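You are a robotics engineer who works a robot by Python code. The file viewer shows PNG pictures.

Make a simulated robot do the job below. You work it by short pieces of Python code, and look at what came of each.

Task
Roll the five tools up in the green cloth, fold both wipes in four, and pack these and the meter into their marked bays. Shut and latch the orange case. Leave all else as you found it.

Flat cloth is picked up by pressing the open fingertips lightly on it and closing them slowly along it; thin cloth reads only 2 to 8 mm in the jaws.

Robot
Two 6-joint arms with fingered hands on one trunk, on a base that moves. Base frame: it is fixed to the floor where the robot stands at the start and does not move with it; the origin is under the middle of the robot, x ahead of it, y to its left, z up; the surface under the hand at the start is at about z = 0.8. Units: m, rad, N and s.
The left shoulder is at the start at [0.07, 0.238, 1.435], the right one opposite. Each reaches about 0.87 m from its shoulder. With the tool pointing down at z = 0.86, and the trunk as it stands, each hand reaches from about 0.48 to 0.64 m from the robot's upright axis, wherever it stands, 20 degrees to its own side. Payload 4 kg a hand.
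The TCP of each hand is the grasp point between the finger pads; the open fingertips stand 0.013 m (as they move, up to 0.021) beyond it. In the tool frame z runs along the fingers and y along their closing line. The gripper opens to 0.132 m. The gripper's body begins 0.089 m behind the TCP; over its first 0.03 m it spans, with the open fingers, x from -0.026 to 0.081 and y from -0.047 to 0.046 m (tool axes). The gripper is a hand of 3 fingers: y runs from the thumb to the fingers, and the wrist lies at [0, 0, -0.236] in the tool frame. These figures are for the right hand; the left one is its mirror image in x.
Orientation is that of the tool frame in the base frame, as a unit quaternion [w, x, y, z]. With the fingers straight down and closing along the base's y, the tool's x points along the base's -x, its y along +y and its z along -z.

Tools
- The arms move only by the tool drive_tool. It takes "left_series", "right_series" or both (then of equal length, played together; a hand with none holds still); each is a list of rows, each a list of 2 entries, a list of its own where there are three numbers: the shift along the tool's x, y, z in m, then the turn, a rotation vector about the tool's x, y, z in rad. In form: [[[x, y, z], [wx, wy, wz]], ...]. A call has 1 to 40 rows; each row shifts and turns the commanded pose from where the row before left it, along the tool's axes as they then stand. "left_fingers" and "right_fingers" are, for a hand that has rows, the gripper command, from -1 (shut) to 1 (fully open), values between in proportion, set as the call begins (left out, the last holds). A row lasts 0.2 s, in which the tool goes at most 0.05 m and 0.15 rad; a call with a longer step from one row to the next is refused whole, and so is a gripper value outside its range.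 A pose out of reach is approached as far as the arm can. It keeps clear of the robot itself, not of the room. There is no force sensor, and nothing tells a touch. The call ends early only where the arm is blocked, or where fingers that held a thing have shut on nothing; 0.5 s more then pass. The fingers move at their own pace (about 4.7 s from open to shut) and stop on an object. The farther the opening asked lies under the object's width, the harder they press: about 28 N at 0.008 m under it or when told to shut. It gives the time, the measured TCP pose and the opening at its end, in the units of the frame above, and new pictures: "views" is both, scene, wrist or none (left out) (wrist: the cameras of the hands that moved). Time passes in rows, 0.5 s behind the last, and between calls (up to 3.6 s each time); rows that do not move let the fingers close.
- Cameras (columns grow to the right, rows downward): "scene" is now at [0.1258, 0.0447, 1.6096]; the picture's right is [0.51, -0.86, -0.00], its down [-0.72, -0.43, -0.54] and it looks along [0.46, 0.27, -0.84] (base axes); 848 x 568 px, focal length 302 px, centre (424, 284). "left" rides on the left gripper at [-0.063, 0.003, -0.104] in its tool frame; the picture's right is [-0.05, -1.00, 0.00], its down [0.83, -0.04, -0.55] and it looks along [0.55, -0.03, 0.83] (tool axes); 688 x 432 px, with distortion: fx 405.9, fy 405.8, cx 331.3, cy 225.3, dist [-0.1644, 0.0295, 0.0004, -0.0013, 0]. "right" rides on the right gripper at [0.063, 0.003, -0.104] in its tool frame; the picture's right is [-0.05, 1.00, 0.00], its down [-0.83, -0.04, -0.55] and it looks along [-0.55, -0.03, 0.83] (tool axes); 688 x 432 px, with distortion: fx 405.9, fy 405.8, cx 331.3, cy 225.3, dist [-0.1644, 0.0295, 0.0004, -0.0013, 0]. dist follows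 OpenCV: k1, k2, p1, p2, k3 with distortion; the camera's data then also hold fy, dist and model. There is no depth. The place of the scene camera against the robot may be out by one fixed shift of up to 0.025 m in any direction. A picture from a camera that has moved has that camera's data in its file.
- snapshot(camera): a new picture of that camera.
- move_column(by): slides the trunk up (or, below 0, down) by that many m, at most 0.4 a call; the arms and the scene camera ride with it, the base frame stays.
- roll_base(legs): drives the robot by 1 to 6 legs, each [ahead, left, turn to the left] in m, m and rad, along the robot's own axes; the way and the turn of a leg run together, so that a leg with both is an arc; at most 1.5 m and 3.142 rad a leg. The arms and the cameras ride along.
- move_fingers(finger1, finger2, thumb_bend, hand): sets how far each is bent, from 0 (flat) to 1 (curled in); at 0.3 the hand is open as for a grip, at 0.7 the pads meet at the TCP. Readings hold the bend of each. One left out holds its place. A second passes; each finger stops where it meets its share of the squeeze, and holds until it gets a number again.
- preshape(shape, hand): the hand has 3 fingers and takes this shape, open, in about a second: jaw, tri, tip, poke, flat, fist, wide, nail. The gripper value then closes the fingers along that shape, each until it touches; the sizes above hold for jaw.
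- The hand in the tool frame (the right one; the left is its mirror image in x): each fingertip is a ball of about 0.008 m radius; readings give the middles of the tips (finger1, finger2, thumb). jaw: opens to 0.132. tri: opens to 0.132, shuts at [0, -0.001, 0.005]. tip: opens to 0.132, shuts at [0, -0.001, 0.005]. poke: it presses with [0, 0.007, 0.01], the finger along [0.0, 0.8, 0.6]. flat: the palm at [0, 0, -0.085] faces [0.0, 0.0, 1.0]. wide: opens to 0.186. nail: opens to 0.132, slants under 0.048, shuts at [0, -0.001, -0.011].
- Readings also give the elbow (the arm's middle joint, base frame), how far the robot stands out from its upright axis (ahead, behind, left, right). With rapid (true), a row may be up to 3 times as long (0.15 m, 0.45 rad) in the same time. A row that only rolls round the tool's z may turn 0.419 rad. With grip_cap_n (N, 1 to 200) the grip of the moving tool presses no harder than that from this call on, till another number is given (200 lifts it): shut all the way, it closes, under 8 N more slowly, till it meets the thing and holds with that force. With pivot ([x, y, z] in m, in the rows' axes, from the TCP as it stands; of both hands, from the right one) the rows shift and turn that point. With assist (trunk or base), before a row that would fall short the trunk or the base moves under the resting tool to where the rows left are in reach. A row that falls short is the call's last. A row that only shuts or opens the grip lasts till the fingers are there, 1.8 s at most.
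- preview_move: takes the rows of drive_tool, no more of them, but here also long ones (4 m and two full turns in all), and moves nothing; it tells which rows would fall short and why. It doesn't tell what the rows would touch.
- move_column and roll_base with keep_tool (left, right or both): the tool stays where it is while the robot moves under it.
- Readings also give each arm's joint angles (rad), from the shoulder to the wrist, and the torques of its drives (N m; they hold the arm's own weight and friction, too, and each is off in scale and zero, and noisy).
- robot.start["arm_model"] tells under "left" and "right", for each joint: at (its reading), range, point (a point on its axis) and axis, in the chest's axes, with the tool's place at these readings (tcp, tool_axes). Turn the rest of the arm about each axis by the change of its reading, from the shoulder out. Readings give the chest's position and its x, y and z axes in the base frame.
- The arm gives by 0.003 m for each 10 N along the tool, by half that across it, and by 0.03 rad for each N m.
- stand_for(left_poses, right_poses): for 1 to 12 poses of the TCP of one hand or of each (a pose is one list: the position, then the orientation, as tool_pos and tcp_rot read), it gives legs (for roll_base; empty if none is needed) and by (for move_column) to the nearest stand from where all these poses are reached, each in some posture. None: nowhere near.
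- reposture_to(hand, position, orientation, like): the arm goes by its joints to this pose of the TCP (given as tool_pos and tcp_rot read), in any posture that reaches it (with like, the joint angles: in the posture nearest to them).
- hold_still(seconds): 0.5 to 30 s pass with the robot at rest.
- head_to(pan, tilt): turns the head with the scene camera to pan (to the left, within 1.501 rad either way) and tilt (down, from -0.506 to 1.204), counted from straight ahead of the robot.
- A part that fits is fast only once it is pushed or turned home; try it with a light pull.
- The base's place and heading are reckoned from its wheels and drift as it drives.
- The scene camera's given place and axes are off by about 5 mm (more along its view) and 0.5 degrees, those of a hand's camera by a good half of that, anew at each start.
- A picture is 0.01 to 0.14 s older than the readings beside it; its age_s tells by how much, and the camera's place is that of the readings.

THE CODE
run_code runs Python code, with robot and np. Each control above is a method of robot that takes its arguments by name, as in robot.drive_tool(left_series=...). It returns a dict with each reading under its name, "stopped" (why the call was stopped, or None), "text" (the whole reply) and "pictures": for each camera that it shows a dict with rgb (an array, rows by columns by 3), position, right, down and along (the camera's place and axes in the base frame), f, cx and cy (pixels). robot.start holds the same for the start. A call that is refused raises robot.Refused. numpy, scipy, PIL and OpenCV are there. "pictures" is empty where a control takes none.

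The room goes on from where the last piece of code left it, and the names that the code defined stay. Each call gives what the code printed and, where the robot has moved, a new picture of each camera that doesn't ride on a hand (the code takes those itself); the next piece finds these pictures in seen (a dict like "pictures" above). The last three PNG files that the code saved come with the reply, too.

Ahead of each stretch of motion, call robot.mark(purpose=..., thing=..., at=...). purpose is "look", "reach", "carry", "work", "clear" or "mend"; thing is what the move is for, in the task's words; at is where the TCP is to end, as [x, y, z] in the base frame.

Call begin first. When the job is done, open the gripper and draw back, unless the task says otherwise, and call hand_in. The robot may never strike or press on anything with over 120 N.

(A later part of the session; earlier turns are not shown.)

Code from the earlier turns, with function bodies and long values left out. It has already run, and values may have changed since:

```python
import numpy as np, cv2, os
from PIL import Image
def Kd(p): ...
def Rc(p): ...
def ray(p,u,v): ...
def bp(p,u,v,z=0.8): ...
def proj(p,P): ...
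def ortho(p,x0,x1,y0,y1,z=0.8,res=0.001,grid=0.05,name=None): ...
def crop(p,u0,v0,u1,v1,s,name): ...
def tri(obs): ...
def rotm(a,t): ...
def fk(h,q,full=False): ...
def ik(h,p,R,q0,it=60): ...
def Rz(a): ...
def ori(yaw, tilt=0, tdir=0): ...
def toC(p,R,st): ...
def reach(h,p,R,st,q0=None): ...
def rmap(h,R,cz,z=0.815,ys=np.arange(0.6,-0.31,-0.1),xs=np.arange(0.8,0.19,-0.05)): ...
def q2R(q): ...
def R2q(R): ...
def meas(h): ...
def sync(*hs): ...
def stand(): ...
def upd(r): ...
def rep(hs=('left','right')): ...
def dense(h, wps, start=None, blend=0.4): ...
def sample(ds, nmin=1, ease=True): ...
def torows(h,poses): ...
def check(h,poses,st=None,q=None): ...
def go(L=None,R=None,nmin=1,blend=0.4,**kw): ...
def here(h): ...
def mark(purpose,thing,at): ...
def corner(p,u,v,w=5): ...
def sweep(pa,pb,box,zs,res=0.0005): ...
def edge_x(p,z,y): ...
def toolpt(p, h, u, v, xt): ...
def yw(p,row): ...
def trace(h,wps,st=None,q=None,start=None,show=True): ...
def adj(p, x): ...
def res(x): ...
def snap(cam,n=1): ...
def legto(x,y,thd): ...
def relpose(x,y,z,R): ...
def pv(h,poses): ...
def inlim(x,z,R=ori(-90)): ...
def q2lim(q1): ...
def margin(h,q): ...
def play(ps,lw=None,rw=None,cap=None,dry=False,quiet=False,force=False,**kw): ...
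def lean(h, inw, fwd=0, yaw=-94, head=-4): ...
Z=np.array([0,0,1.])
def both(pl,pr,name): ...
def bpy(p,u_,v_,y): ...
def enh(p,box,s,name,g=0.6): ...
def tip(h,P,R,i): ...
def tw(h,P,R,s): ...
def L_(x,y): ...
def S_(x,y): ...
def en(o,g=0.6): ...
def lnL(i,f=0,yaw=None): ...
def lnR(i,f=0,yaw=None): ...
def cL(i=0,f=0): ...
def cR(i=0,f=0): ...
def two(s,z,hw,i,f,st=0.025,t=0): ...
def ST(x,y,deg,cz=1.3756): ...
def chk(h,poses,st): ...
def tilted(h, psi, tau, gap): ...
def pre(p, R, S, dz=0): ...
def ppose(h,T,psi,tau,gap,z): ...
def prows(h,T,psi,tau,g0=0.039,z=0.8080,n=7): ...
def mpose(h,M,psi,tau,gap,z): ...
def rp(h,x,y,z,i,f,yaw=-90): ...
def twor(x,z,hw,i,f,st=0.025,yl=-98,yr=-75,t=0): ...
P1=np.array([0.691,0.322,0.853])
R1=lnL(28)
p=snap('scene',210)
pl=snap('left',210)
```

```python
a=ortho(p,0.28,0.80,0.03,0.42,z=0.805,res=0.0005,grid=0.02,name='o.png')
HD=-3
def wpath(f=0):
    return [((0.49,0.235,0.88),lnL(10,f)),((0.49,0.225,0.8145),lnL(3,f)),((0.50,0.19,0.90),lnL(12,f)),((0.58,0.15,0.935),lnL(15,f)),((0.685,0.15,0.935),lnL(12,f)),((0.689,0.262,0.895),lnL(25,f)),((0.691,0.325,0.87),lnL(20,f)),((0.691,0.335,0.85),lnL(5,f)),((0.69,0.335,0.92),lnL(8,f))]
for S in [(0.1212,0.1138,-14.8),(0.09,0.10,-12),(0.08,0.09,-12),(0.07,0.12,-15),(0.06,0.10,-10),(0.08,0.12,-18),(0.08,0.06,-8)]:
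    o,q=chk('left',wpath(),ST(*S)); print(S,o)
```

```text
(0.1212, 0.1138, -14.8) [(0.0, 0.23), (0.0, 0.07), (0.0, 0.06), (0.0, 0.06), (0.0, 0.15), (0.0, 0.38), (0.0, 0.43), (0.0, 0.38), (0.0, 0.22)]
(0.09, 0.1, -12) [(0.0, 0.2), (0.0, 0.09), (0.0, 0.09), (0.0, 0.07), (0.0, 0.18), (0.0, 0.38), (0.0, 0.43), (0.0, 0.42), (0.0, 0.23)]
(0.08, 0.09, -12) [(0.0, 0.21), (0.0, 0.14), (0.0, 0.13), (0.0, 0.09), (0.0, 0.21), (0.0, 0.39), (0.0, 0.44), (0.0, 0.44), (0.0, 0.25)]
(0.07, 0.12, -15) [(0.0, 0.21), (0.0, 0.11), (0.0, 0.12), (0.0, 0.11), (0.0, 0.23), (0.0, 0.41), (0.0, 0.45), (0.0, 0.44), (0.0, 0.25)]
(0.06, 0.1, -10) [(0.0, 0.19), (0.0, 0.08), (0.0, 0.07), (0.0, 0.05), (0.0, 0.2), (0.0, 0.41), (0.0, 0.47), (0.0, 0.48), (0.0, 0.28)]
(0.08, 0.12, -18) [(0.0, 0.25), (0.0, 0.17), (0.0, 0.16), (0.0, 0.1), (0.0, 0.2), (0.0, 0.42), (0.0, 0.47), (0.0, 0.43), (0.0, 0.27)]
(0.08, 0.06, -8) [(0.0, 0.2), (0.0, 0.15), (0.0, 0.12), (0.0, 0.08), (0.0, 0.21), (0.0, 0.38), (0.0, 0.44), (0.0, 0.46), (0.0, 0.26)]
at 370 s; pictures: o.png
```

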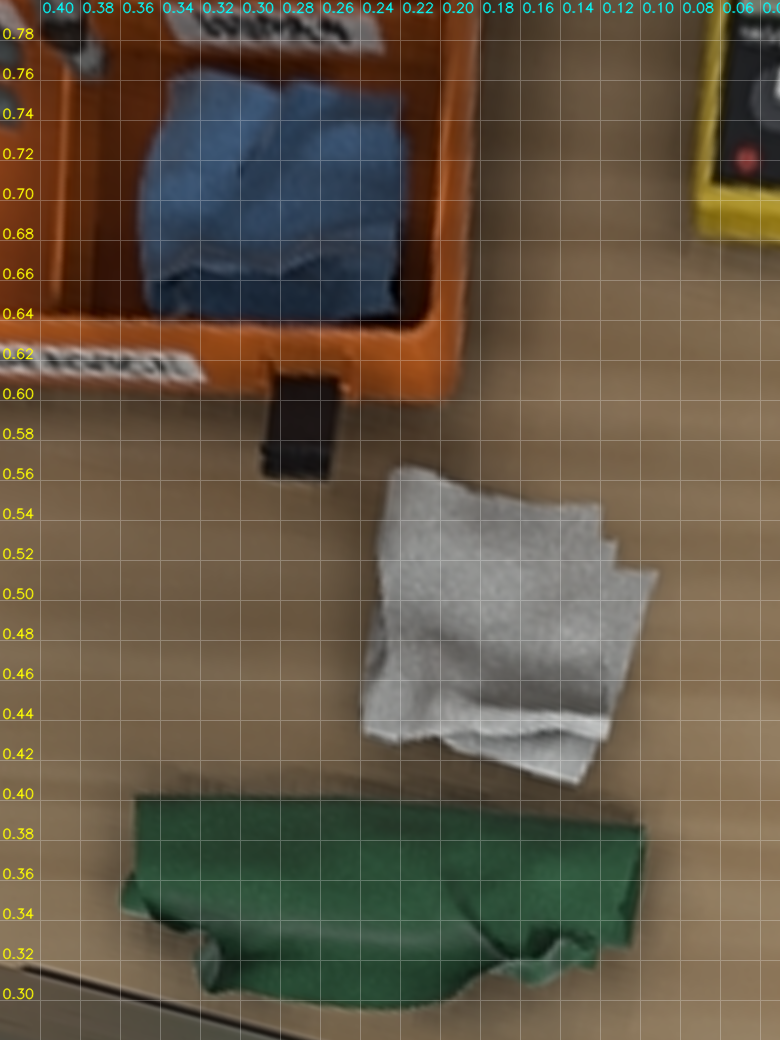

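```python
HD=-7
mark('reach','white wipe',(0.495,0.222,0.8145))
go(L=[((0.55,0.26,0.91),lnL(12),0.04),((0.497,0.226,0.855),lnL(4),0.025)],lw=0.036)
pl=snap('left',211); p2=snap('scene',211)
ortho(pl,0.38,0.62,0.06,0.34,z=0.808,res=0.0004,grid=0.02,name='o.png')
Image.fromarray(pl['rgb']).resize((1376,864),Image.LANCZOS).save('h.png')
```

```text
t 372.3 stopped None base [0.1212, 0.1138, -0.258] cz 1.3754
left [0.4965 0.2254 0.8553] err mm [-0.5 -0.6  0.3] rot [-0.3 -0.1  0.1] w 0.0355 bend [0.59, 0.59, 0.59] 
   tips [[-0.0116, 0.0263, 0.005], [0.0116, 0.0262, 0.0049], [0.0002, -0.0271, 0.0042]] 
   q [-0.272, -0.08, 0.0, 2.04, -0.003, -1.754, 1.688] tq [2.06, -1.86, -0.83, 6.27, 0.07, 0.26, -0.01]
at 372 s; pictures: scene, o.png, h.png
```

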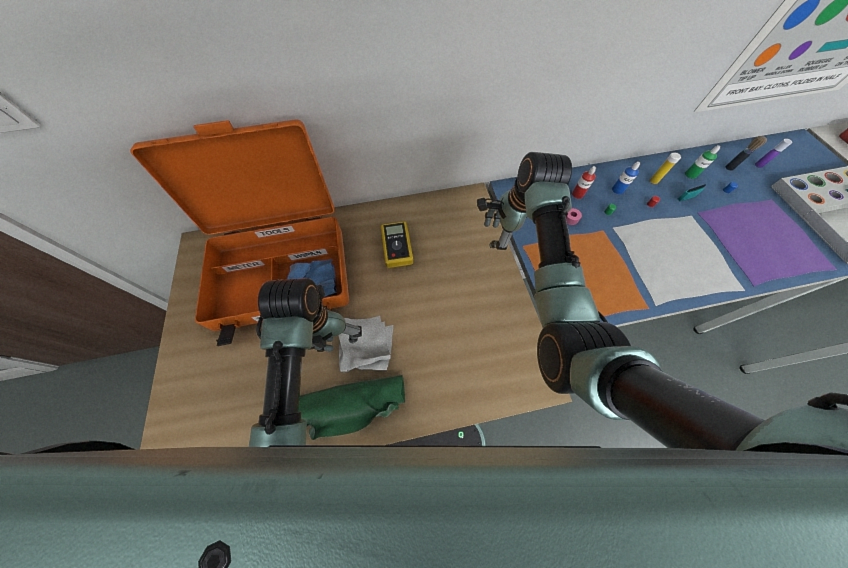

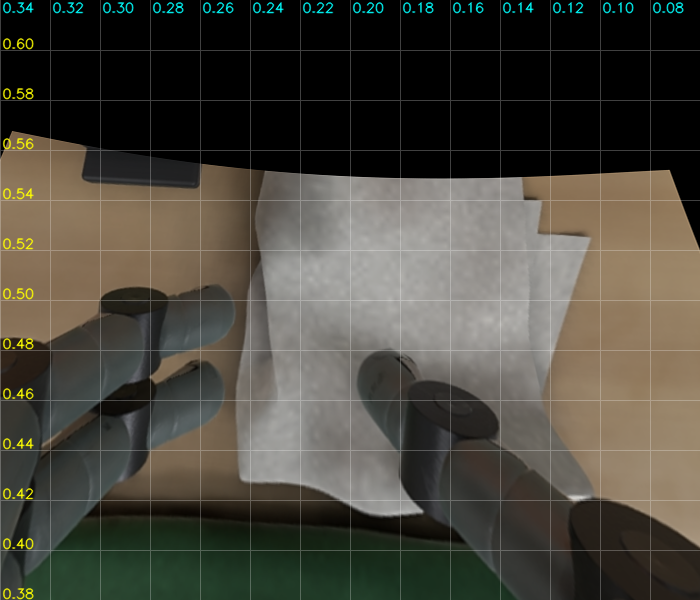

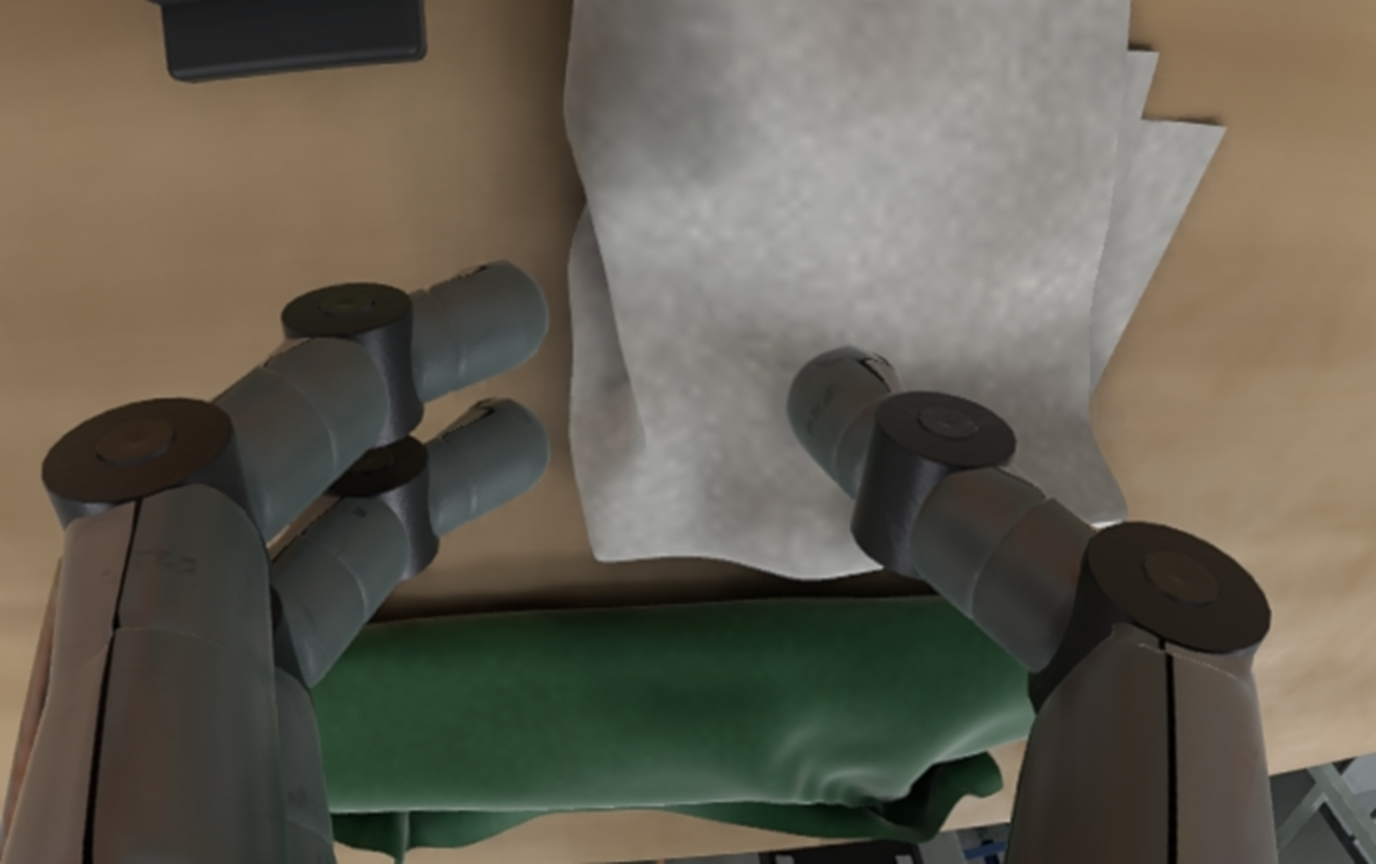

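```python
Cw=np.array([0.4965,0.2235,0.8138]); Rw=lnL(3)
go(L=[(Cw+Z*0.012,Rw,0.02),(Cw,Rw,0.007)],blend=0)
play({'left':[(Cw,Rw)]*8},lw=0,cap=25)
pl=snap('left',212); p=snap('scene',212)
Image.fromarray(pl['rgb']).resize((1376,864),Image.LANCZOS).save('h.png')
enh(p,(290,290,420,400),8,'e.png',0.7)
```

```text
t 373.4 stopped None base [0.1212, 0.1138, -0.258] cz 1.3755
left [0.496  0.2237 0.8154] err mm [-0.5  0.2  1.6] rot [-0.1  0.1  0.1] w 0.0358 bend [0.59, 0.59, 0.59] 
   tips [[-0.0116, 0.0263, 0.005], [0.0116, 0.0262, 0.0049], [0.0002, -0.0271, 0.0042]] 
   q [-0.274, -0.094, 0.0, 1.915, -0.037, -1.63, 1.684] tq [2.47, -2.56, -0.91, 5.09, 0.2, 0.75, -0.01]
t 377.5 stopped None base [0.1212, 0.1138, -0.258] cz 1.3754
left [0.4967 0.2231 0.8157] err mm [ 0.2 -0.4  1.9] rot [-0.2 -0.2  0.1] w 0.0 bend [0.71, 0.71, 0.7] 
   tips [[-0.0119, 0.0049, 0.0058], [0.012, 0.0047, 0.0062], [0.0002, -0.0094, 0.0046]] 
   q [-0.272, -0.093, 0.0, 1.915, -0.035, -1.63, 1.682] tq [1.56, -1.88, -0.8, 4.78, 0.14, 0.17, 0.02]
at 378 s; pictures: scene, h.png, e.png
```

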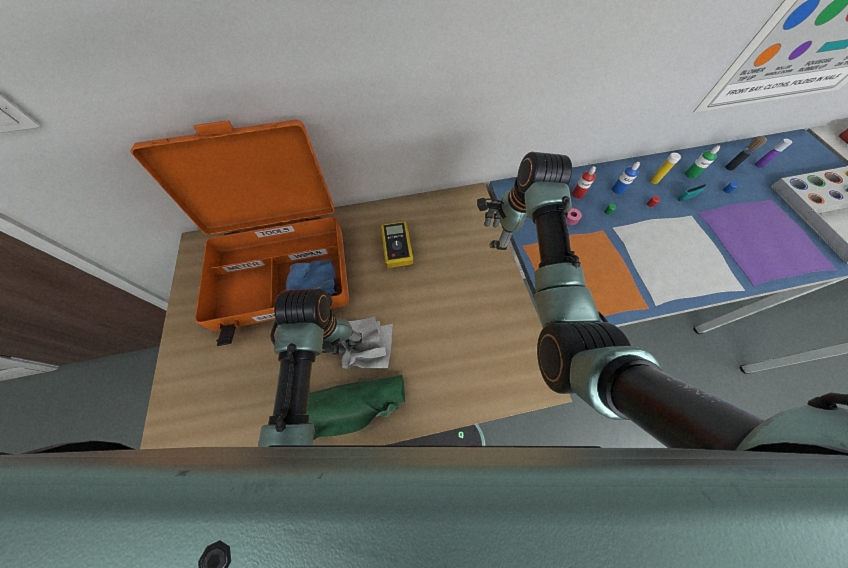

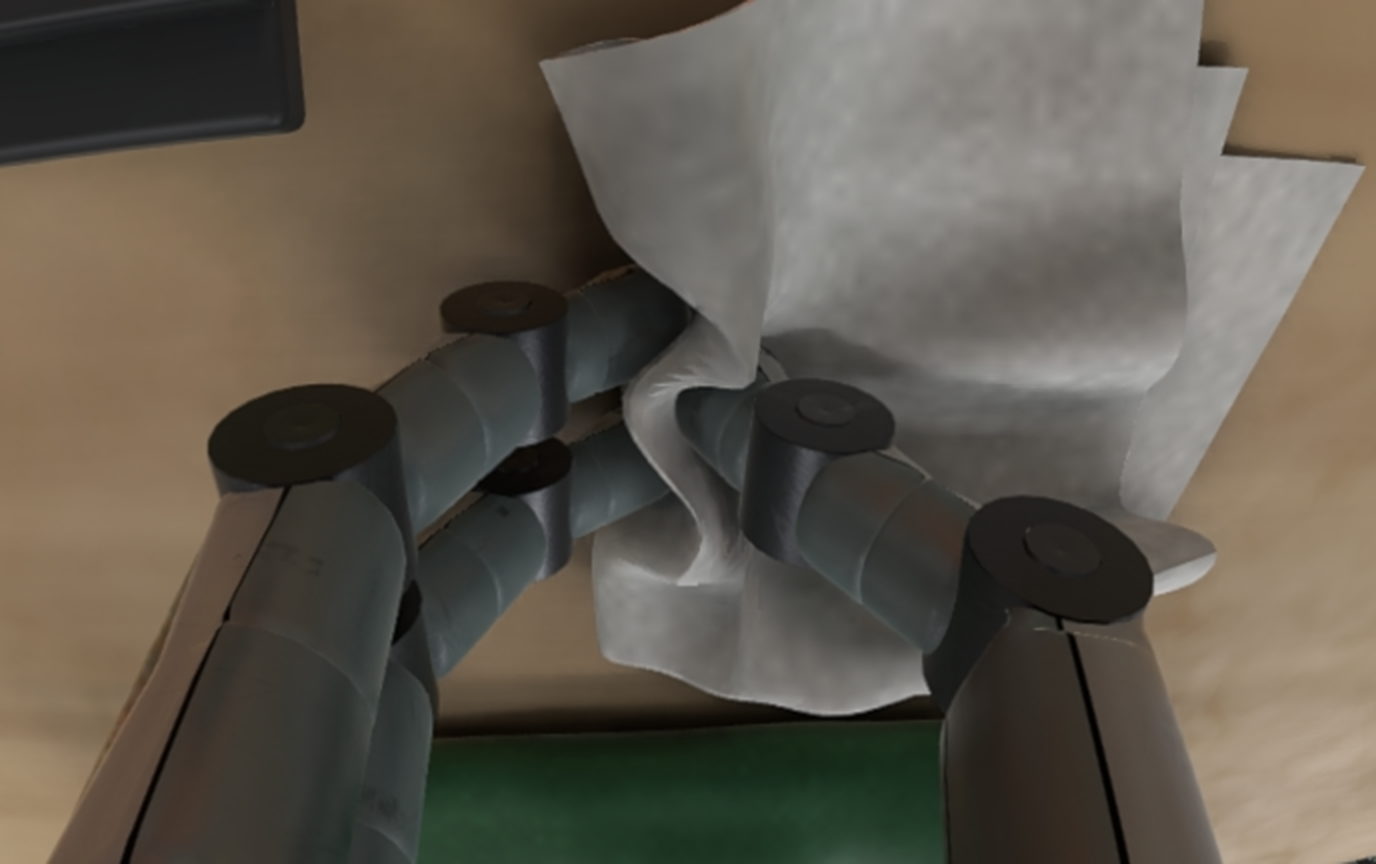

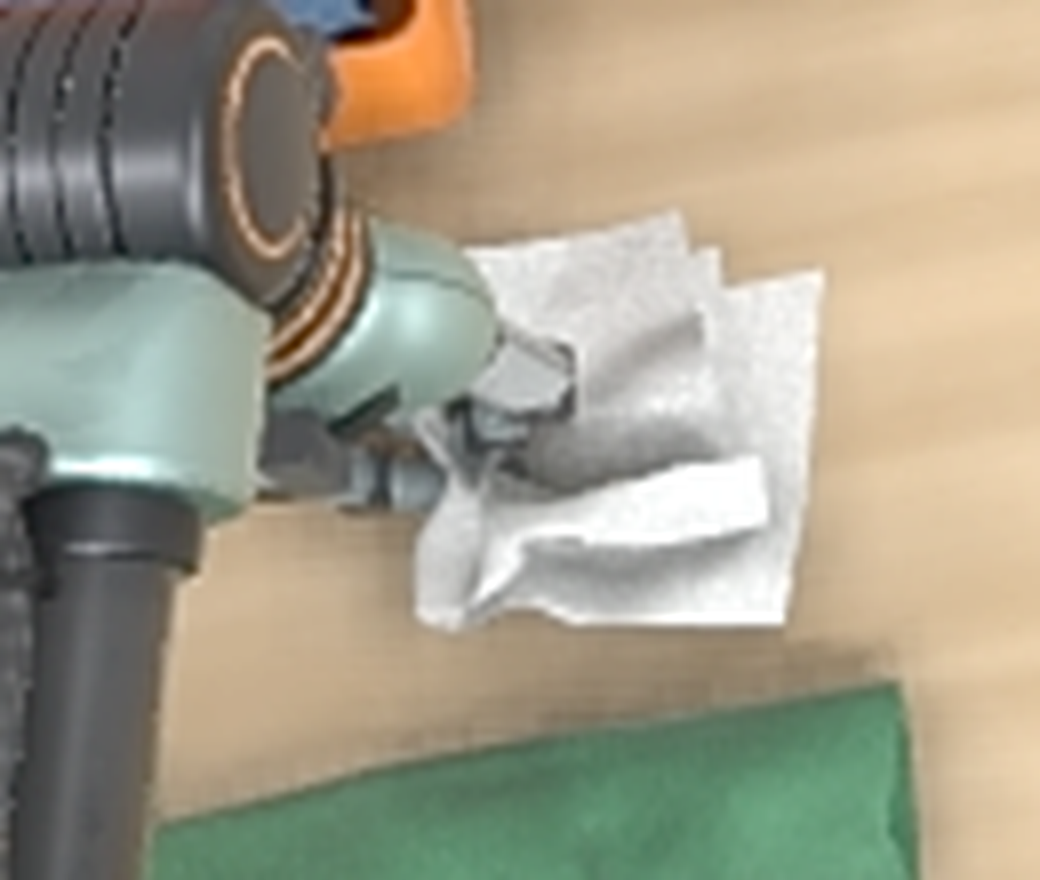

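```python
for uv,z in [((682,83.5),0.801),((623.5,34.5),0.803),((600,10),0.805)]: print(bp(pl,*uv,z).round(3))
a=ortho(pl,0.38,0.62,0.06,0.30,z=0.803,res=0.0004,grid=0.02)
b=ortho(p,0.38,0.62,0.06,0.30,z=0.803,res=0.0004,grid=0.02)
Image.fromarray(np.hstack([a,b])).save('o.png')
```

```text
[0.527 0.099 0.801]
[0.543 0.13  0.803]
[0.55  0.142 0.805]
at 378 s; pictures: o.png
```

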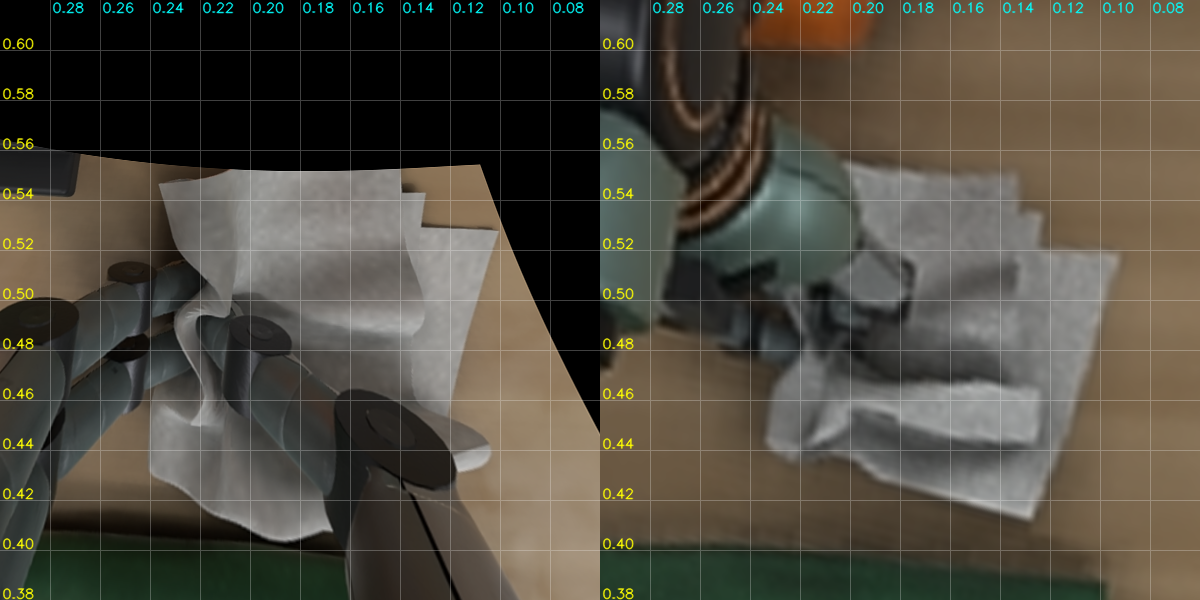

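```python
C2=Cw+[-0.005,-0.016,0]
mark('mend','white wipe',C2)
play({'left':[(Cw+(C2-Cw)*k/6,Rw) for k in range(1,7)]},lw=0.030)
pl=snap('left',213); p=snap('scene',213)
Image.fromarray(pl['rgb']).resize((1376,864),Image.LANCZOS).save('h.png')
a=ortho(pl,0.38,0.62,0.06,0.30,z=0.803,res=0.0004,grid=0.02)
b=ortho(p,0.38,0.62,0.06,0.30,z=0.803,res=0.0004,grid=0.02)
Image.fromarray(np.hstack([a,b])).save('o.png')
```

```text
t 379.2 stopped None base [0.1212, 0.1138, -0.258] cz 1.3754
left [0.4913 0.2067 0.8147] err mm [-0.2 -0.8  0.9] rot [ 0.  -0.1  0. ] w 0.0291 bend [0.63, 0.62, 0.61] 
   tips [[-0.0117, 0.0196, 0.0045], [0.0125, 0.0205, 0.0047], [-0.0003, -0.0225, 0.0028]] 
   q [-0.278, -0.166, 0.0, 1.908, -0.106, -1.62, 1.658] tq [1.92, -2.58, -0.84, 5.9, -0.1, -0.03, -0.04]
at 379 s; pictures: scene, h.png, o.png
```

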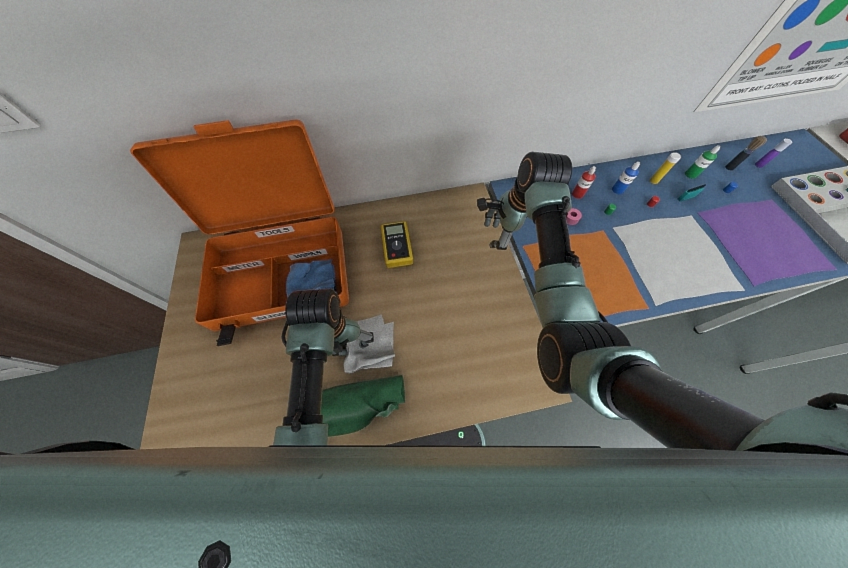

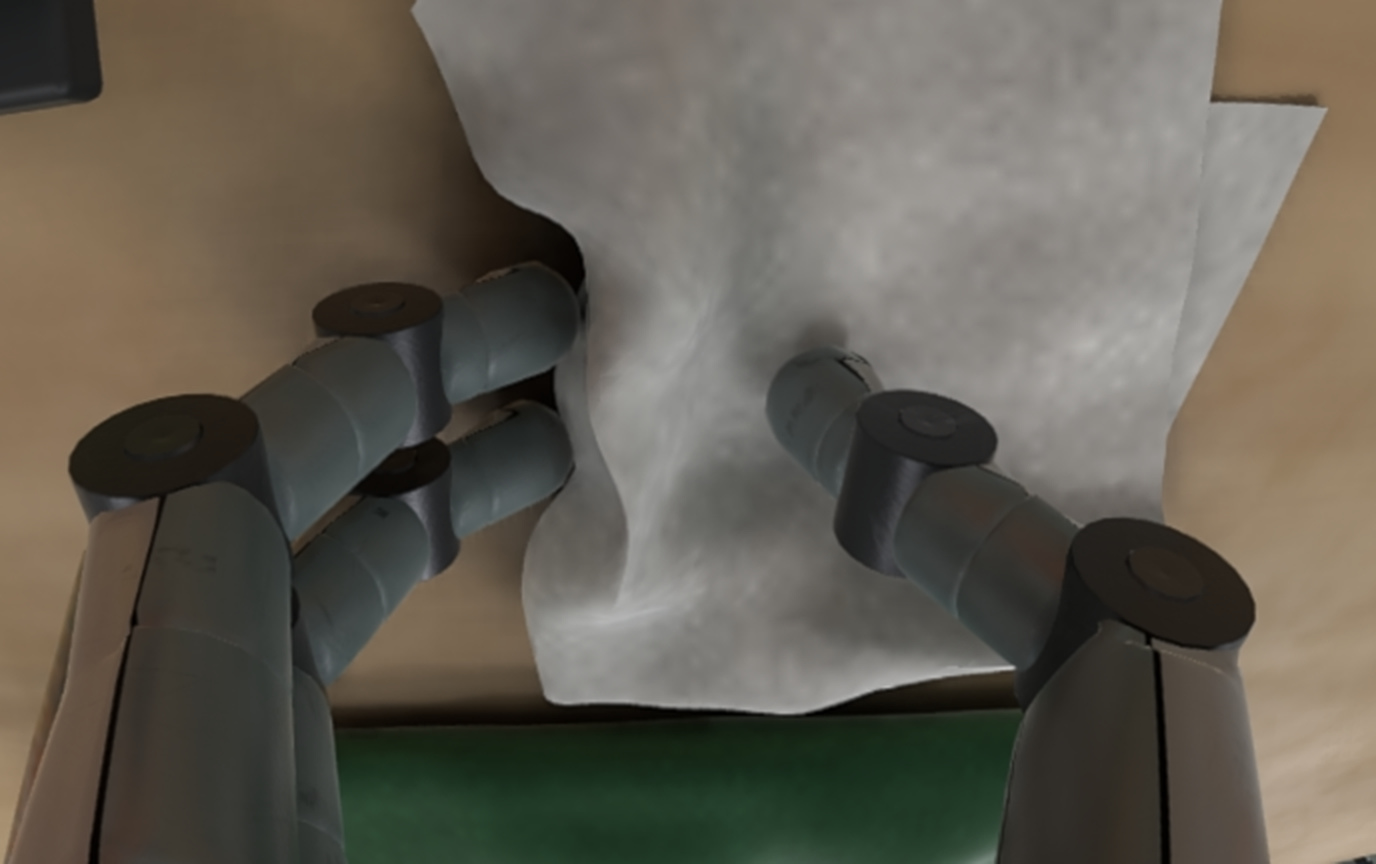

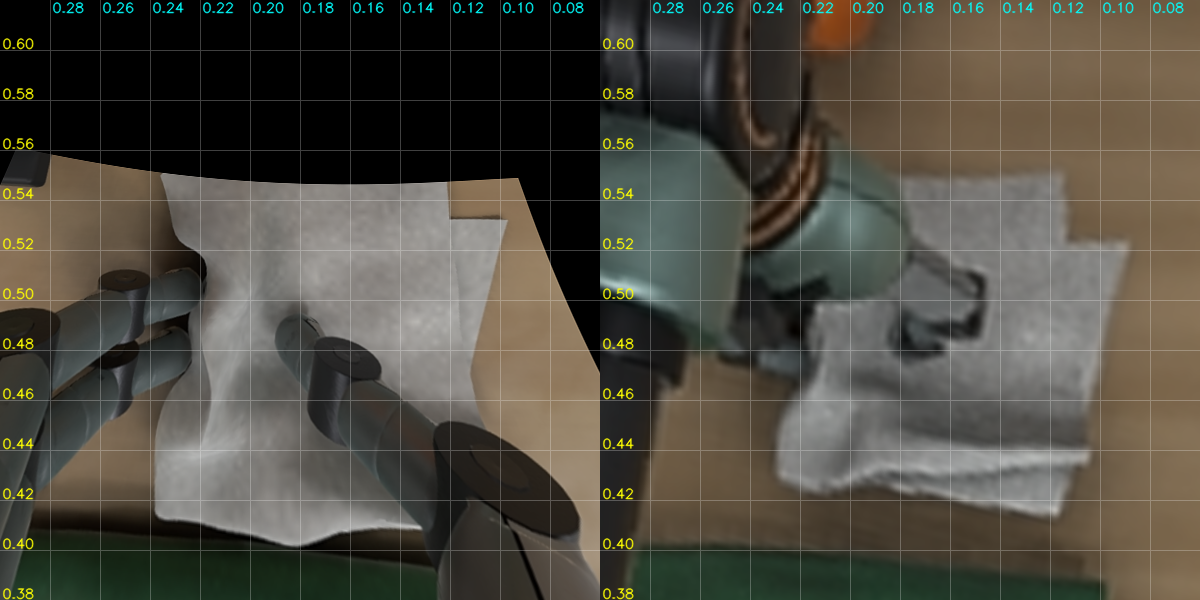

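```python
HD=-12; Rw2=lnL(3)
T0=C2+Rw@np.array([0,-0.0225,0]); T1=T0+[-0.010,-0.005,0]
C3=T1-Rw2@np.array([0,-0.0225,0])
mark('mend','white wipe',C3)
go(L=[(C3,Rw2,0.005)])
pl=snap('left',214); p=snap('scene',214)
a=ortho(pl,0.38,0.62,0.06,0.30,z=0.803,res=0.0004,grid=0.02)
b=ortho(p,0.38,0.62,0.06,0.30,z=0.803,res=0.0004,grid=0.02)
Image.fromarray(np.hstack([a,b])).save('o.png')
```

```text
left 3 rows; margin, ik err, q (np.float64(-0.02), np.float64(0.0001), array([-0.29, -0.19,  0.  ,  1.9 , -0.13, -1.61,  1.56]))
left hand would fall short: row 2 (row 2: the arm would meet the robot's body; short by 0.005 m and 0.052 rad; the last pose is in reach with the trunk moved by 0.05 m; with assist the robot looks for a place from which the rows are in reach)
left fingertips at the last pose, as now bent (base frame): [[0.5, 0.221, 0.808], [0.476, 0.227, 0.808], [0.479, 0.179, 0.811]]
Traceback (most recent call last):
  File "code171", line 5, in <module>
    go(L=[(C3,Rw2,0.005)])
    ~~^^^^^^^^^^^^^^^^^^^^
  File "code7", line 81, in go
    return play(sample(ds,nmin),**kw)
  File "code50", line 12, in play
    if not ok and not force: raise RuntimeError('not reachable')
                             ^^^^^^^^^^^^^^^^^^^^^^^^^^^^^^^^^^^
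RuntimeError: not reachable
at 379 s; pictures: scene
```

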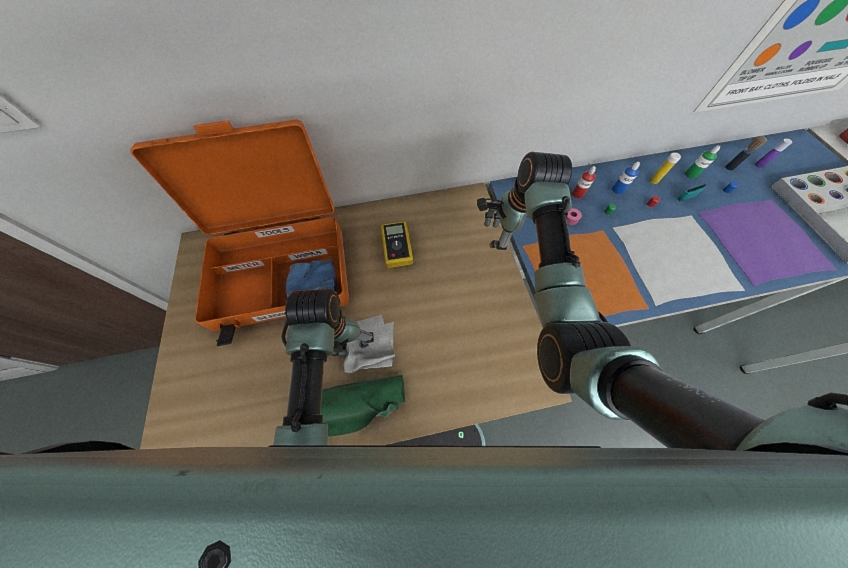

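```python
def wseq(T1,leans,yaws):
    global HD
    out=[]
    for k,(ln,yw) in enumerate(zip(leans,yaws),1):
        f=min(1,k/5.5); ty=-0.0225+f*0.0131; HD=yw; R=lnL(ln)
        T=T0+(T1-T0)*min(1,k/4); P=T-R@np.array([0,ty,0]); P[2]=0.8138+0.0003*f
        out.append((P,R))
    return out
T1=T0+[-0.009,-0.003,0]
seq=wseq(T1,[4,5.5,7,8.5,10,11],[-8,-9,-10,-11,-12,-12])
print([s[0].round(4) for s in seq]); print(chk('left',seq,stand()))
play({'left':seq},dry=True)
```

```text
[array([0.4893, 0.2043, 0.8139]), array([0.487 , 0.2011, 0.8139]), array([0.4847, 0.198 , 0.814 ]), array([0.4822, 0.1948, 0.814 ]), array([0.4819, 0.1924, 0.8141]), array([0.4817, 0.1912, 0.8141])]
([(0.0, 0.01), (0.0, 0.02), (0.0, 0.03), (0.0, 0.04), (0.0, 0.06), (0.0, 0.07)], array([-0.29, -0.1 ,  0.  ,  1.9 ,  0.09, -1.61,  1.59]))
left 6 rows; margin, ik err, q (np.float64(0.013), np.float64(0.0001), array([-0.29, -0.1 ,  0.  ,  1.9 ,  0.09, -1.61,  1.59]))
every row is in reach
left fingertips at the last pose, as now bent (base frame): [[0.498, 0.209, 0.806], [0.474, 0.215, 0.805], [0.477, 0.168, 0.815]]
at 379 s; pictures: scene
```

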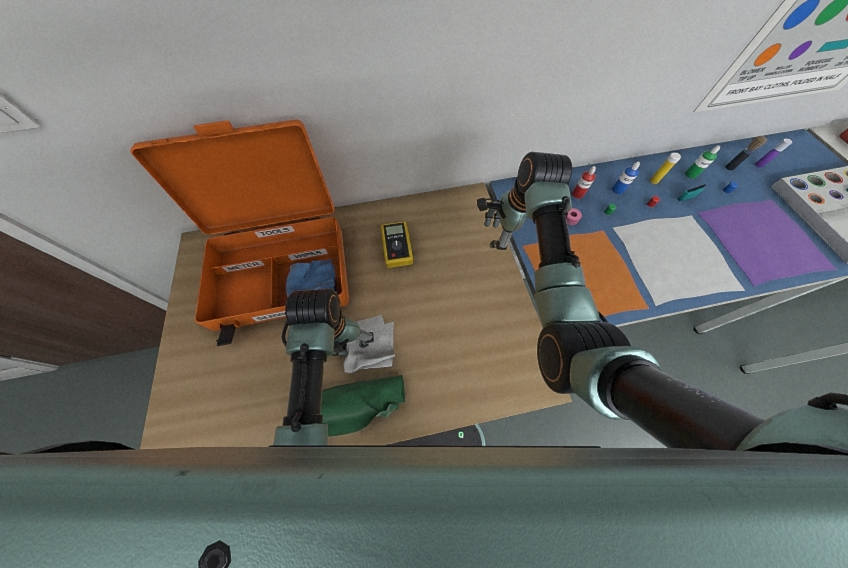

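```python
mark('mend','white wipe',seq[-1][0])
play({'left':seq+[seq[-1]]*2},lw=0,cap=25)
pl=snap('left',214); p=snap('scene',214)
Image.fromarray(pl['rgb']).resize((1376,864),Image.LANCZOS).save('h.png')
a=ortho(pl,0.38,0.62,0.06,0.30,z=0.803,res=0.0004,grid=0.02)
b=ortho(p,0.38,0.62,0.06,0.30,z=0.803,res=0.0004,grid=0.02)
Image.fromarray(np.hstack([a,b])).save('o.png')
```

```text
t 381.4 stopped None base [0.1212, 0.1138, -0.258] cz 1.3754
left [0.4814 0.1914 0.816 ] err mm [-0.3  0.2  1.9] rot [ 0.  -0.  -0.2] w 0.0 bend [0.7, 0.71, 0.7] 
   tips [[-0.012, 0.0069, 0.0061], [0.0132, 0.0058, 0.0061], [0.0003, -0.0072, 0.006]] 
   q [-0.291, -0.105, 0.0, 1.918, 0.093, -1.62, 1.593] tq [1.11, -2.61, -0.92, 4.5, 0.23, 0.26, -0.01]
at 382 s; pictures: scene, h.png, o.png
```

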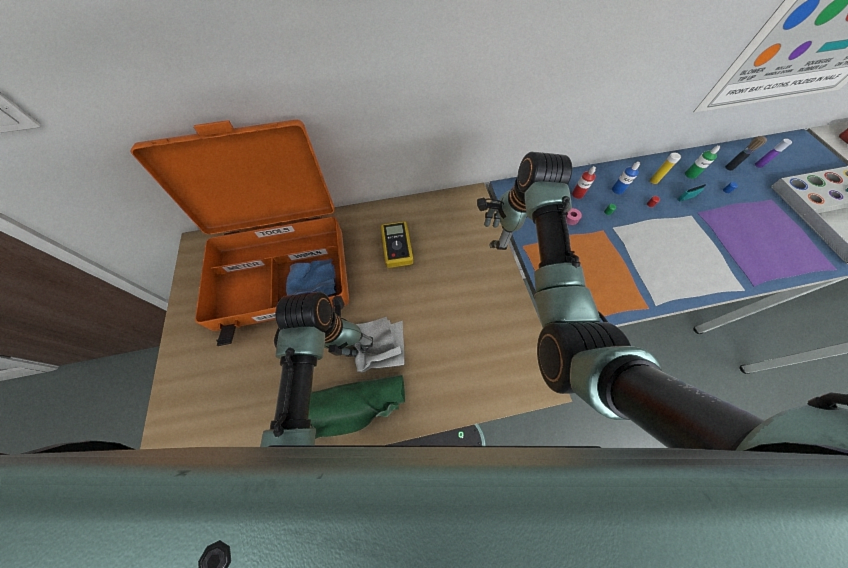

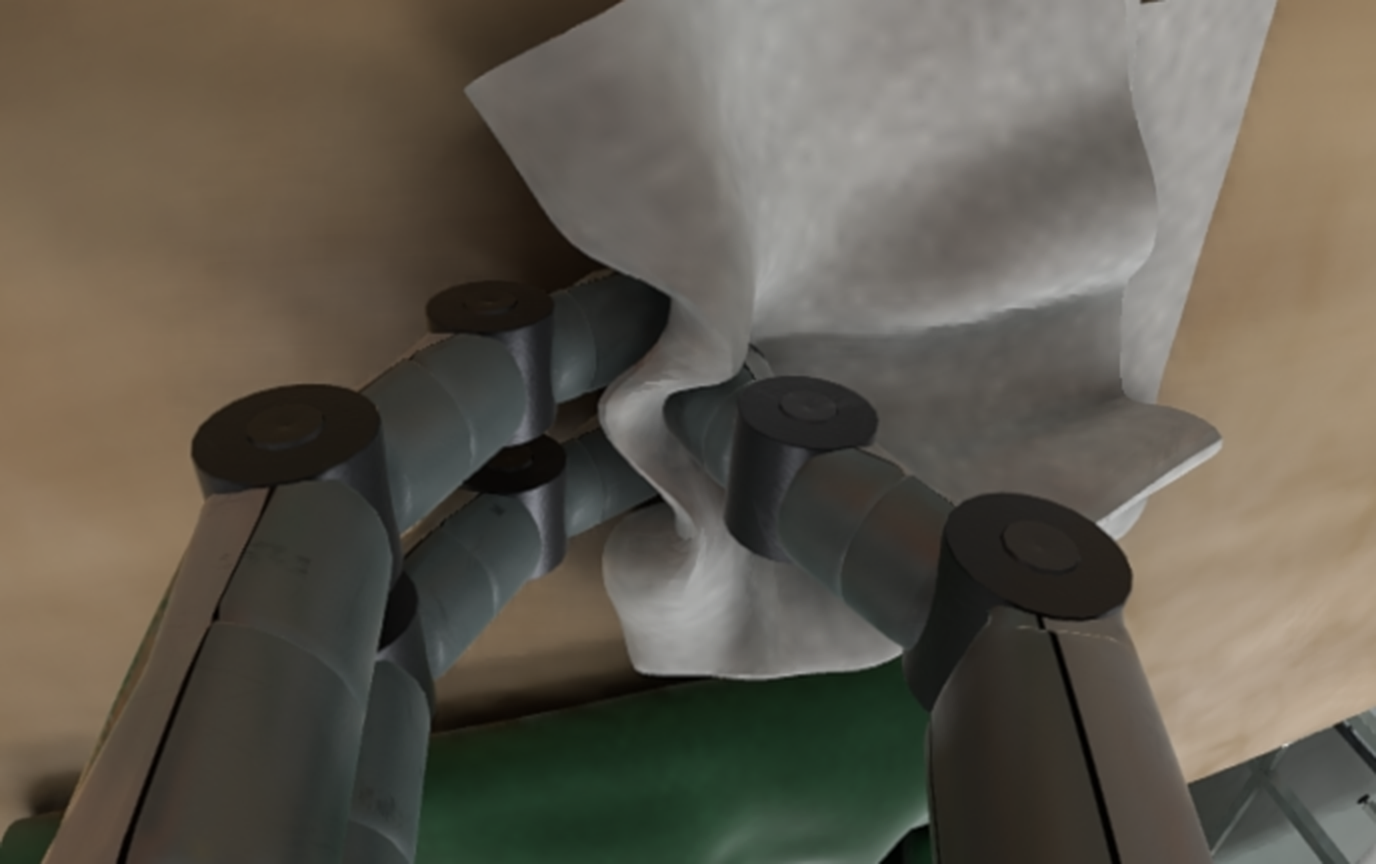

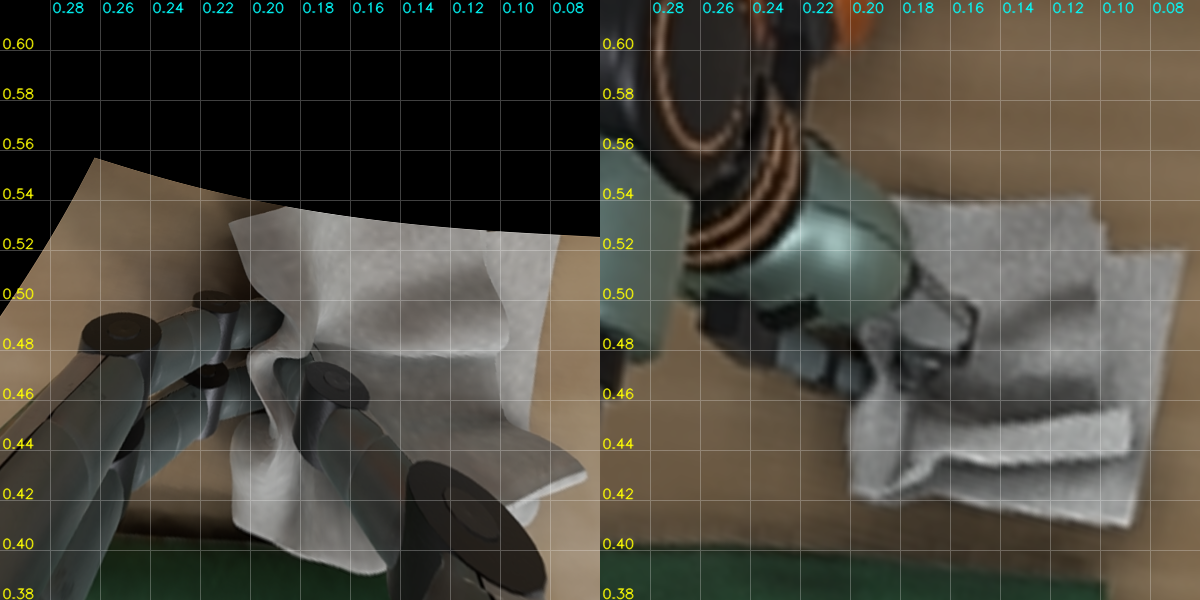

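```python
HD=-11
W=[((0.484,0.172,0.87),lnL(17),0.016),((0.495,0.16,0.935),lnL(22),0.02),((0.59,0.15,0.945),lnL(18),0.035),((0.675,0.155,0.94),lnL(15),0.03)]
print(chk('left',[(w[0],w[1]) for w in W],stand()))
mark('carry','white wipe',(0.687,0.325,0.85))
go(L=W)
pl=snap('left',215); p=snap('scene',215)
Image.fromarray(pl['rgb']).resize((1376,864),Image.LANCZOS).save('h.png')
enh(p,(230,190,420,330),6,'e.png',0.7)
```

```text
([(0.0, 0.08), (0.0, 0.07), (0.0, 0.03), (0.0, 0.12)], array([ 0.37,  0.01,  0.  ,  1.55,  0.29, -1.89,  1.73]))
t 385.0 stopped None base [0.1212, 0.1138, -0.258] cz 1.3754
left [0.6751 0.1553 0.9406] err mm [0.1 0.3 0.6] rot [-0.   0.  -0.3] w 0.0 bend [0.7, 0.71, 0.7] 
   tips [[-0.012, 0.0069, 0.0061], [0.0132, 0.0058, 0.0061], [-0.0003, -0.0073, 0.0048]] 
   q [0.361, 0.016, 0.0, 1.574, 0.293, -1.902, 1.73] tq [8.87, -0.68, -0.85, 6.36, 0.19, 0.23, 0.02]
at 386 s; pictures: scene, h.png, e.png
```

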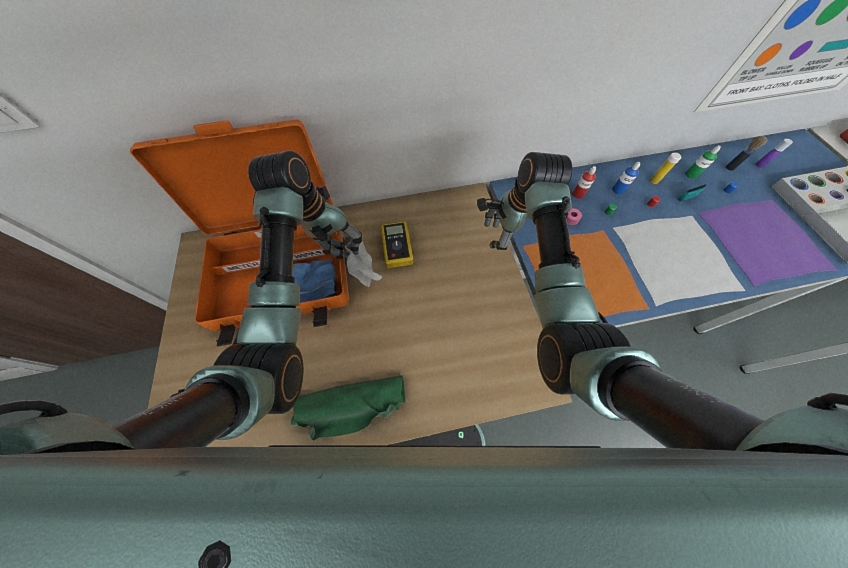

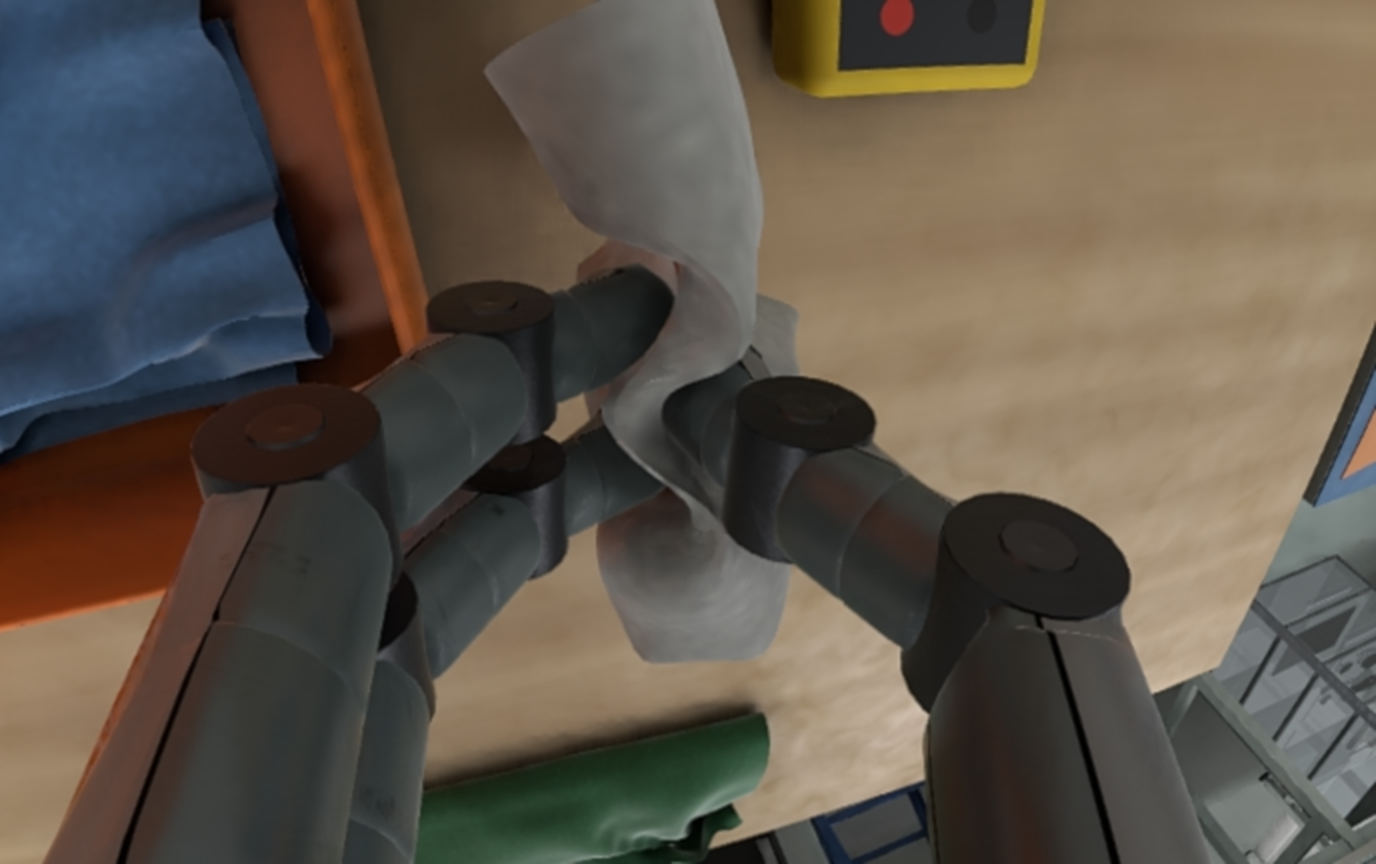

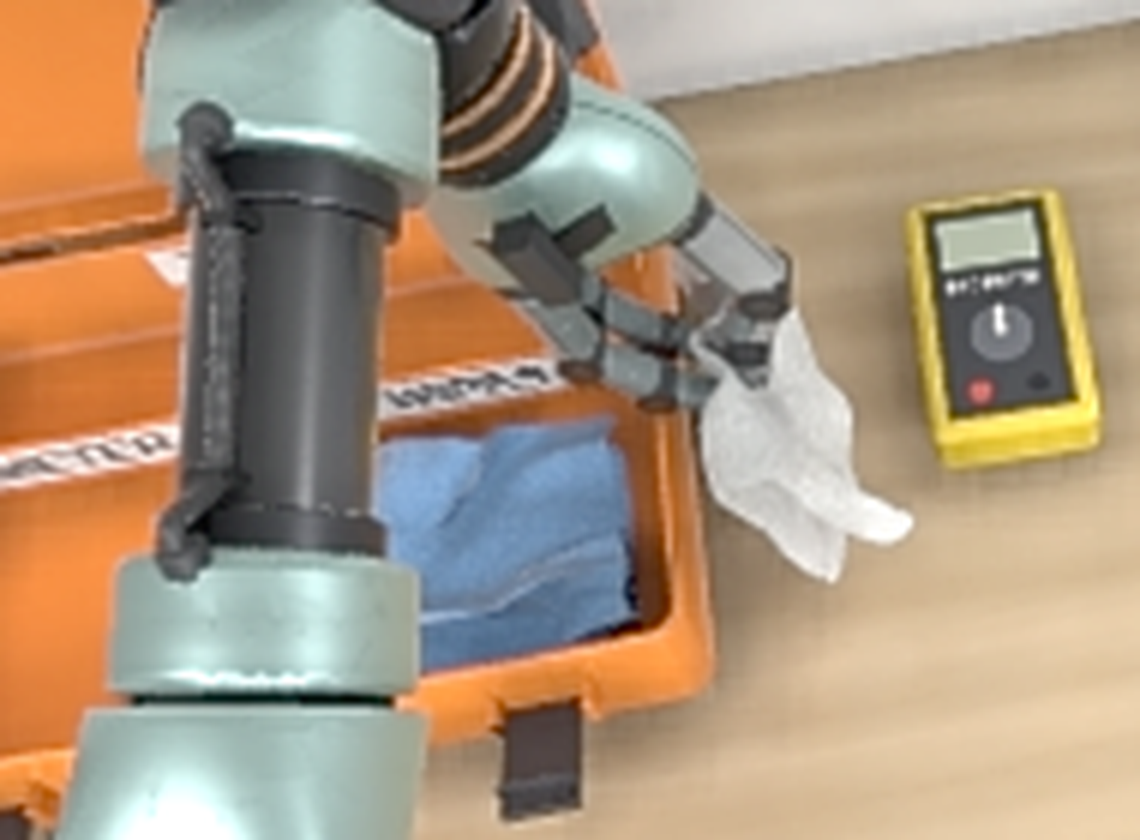

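```python
HD=-7
go(L=[((0.683,0.195,0.925),lnL(18),0.018),((0.686,0.27,0.893),lnL(30),0.018)])
p=snap('scene',216); pl=snap('left',216)
Image.fromarray(pl['rgb']).resize((1376,864),Image.LANCZOS).save('h.png')
enh(p,(230,190,420,330),6,'e.png',0.7)
ortho(p,0.58,0.82,0.10,0.42,z=0.875,res=0.0004,grid=0.02,name='o.png')
```

```text
t 387.9 stopped None base [0.1212, 0.1138, -0.258] cz 1.3754
left [0.686  0.2715 0.8935] err mm [0.  1.5 0.5] rot [-0.1 -0.2  0.1] w 0.0 bend [0.7, 0.71, 0.7] 
   tips [[-0.012, 0.0069, 0.0061], [0.0132, 0.0058, 0.0061], [-0.0003, -0.0073, 0.0048]] 
   q [0.246, 0.447, 0.0, 1.384, 0.956, -1.604, 1.658] tq [7.22, 8.86, -0.85, 6.13, 0.38, 0.25, 0.04]
at 388 s; pictures: scene, h.png, e.png, o.png
```

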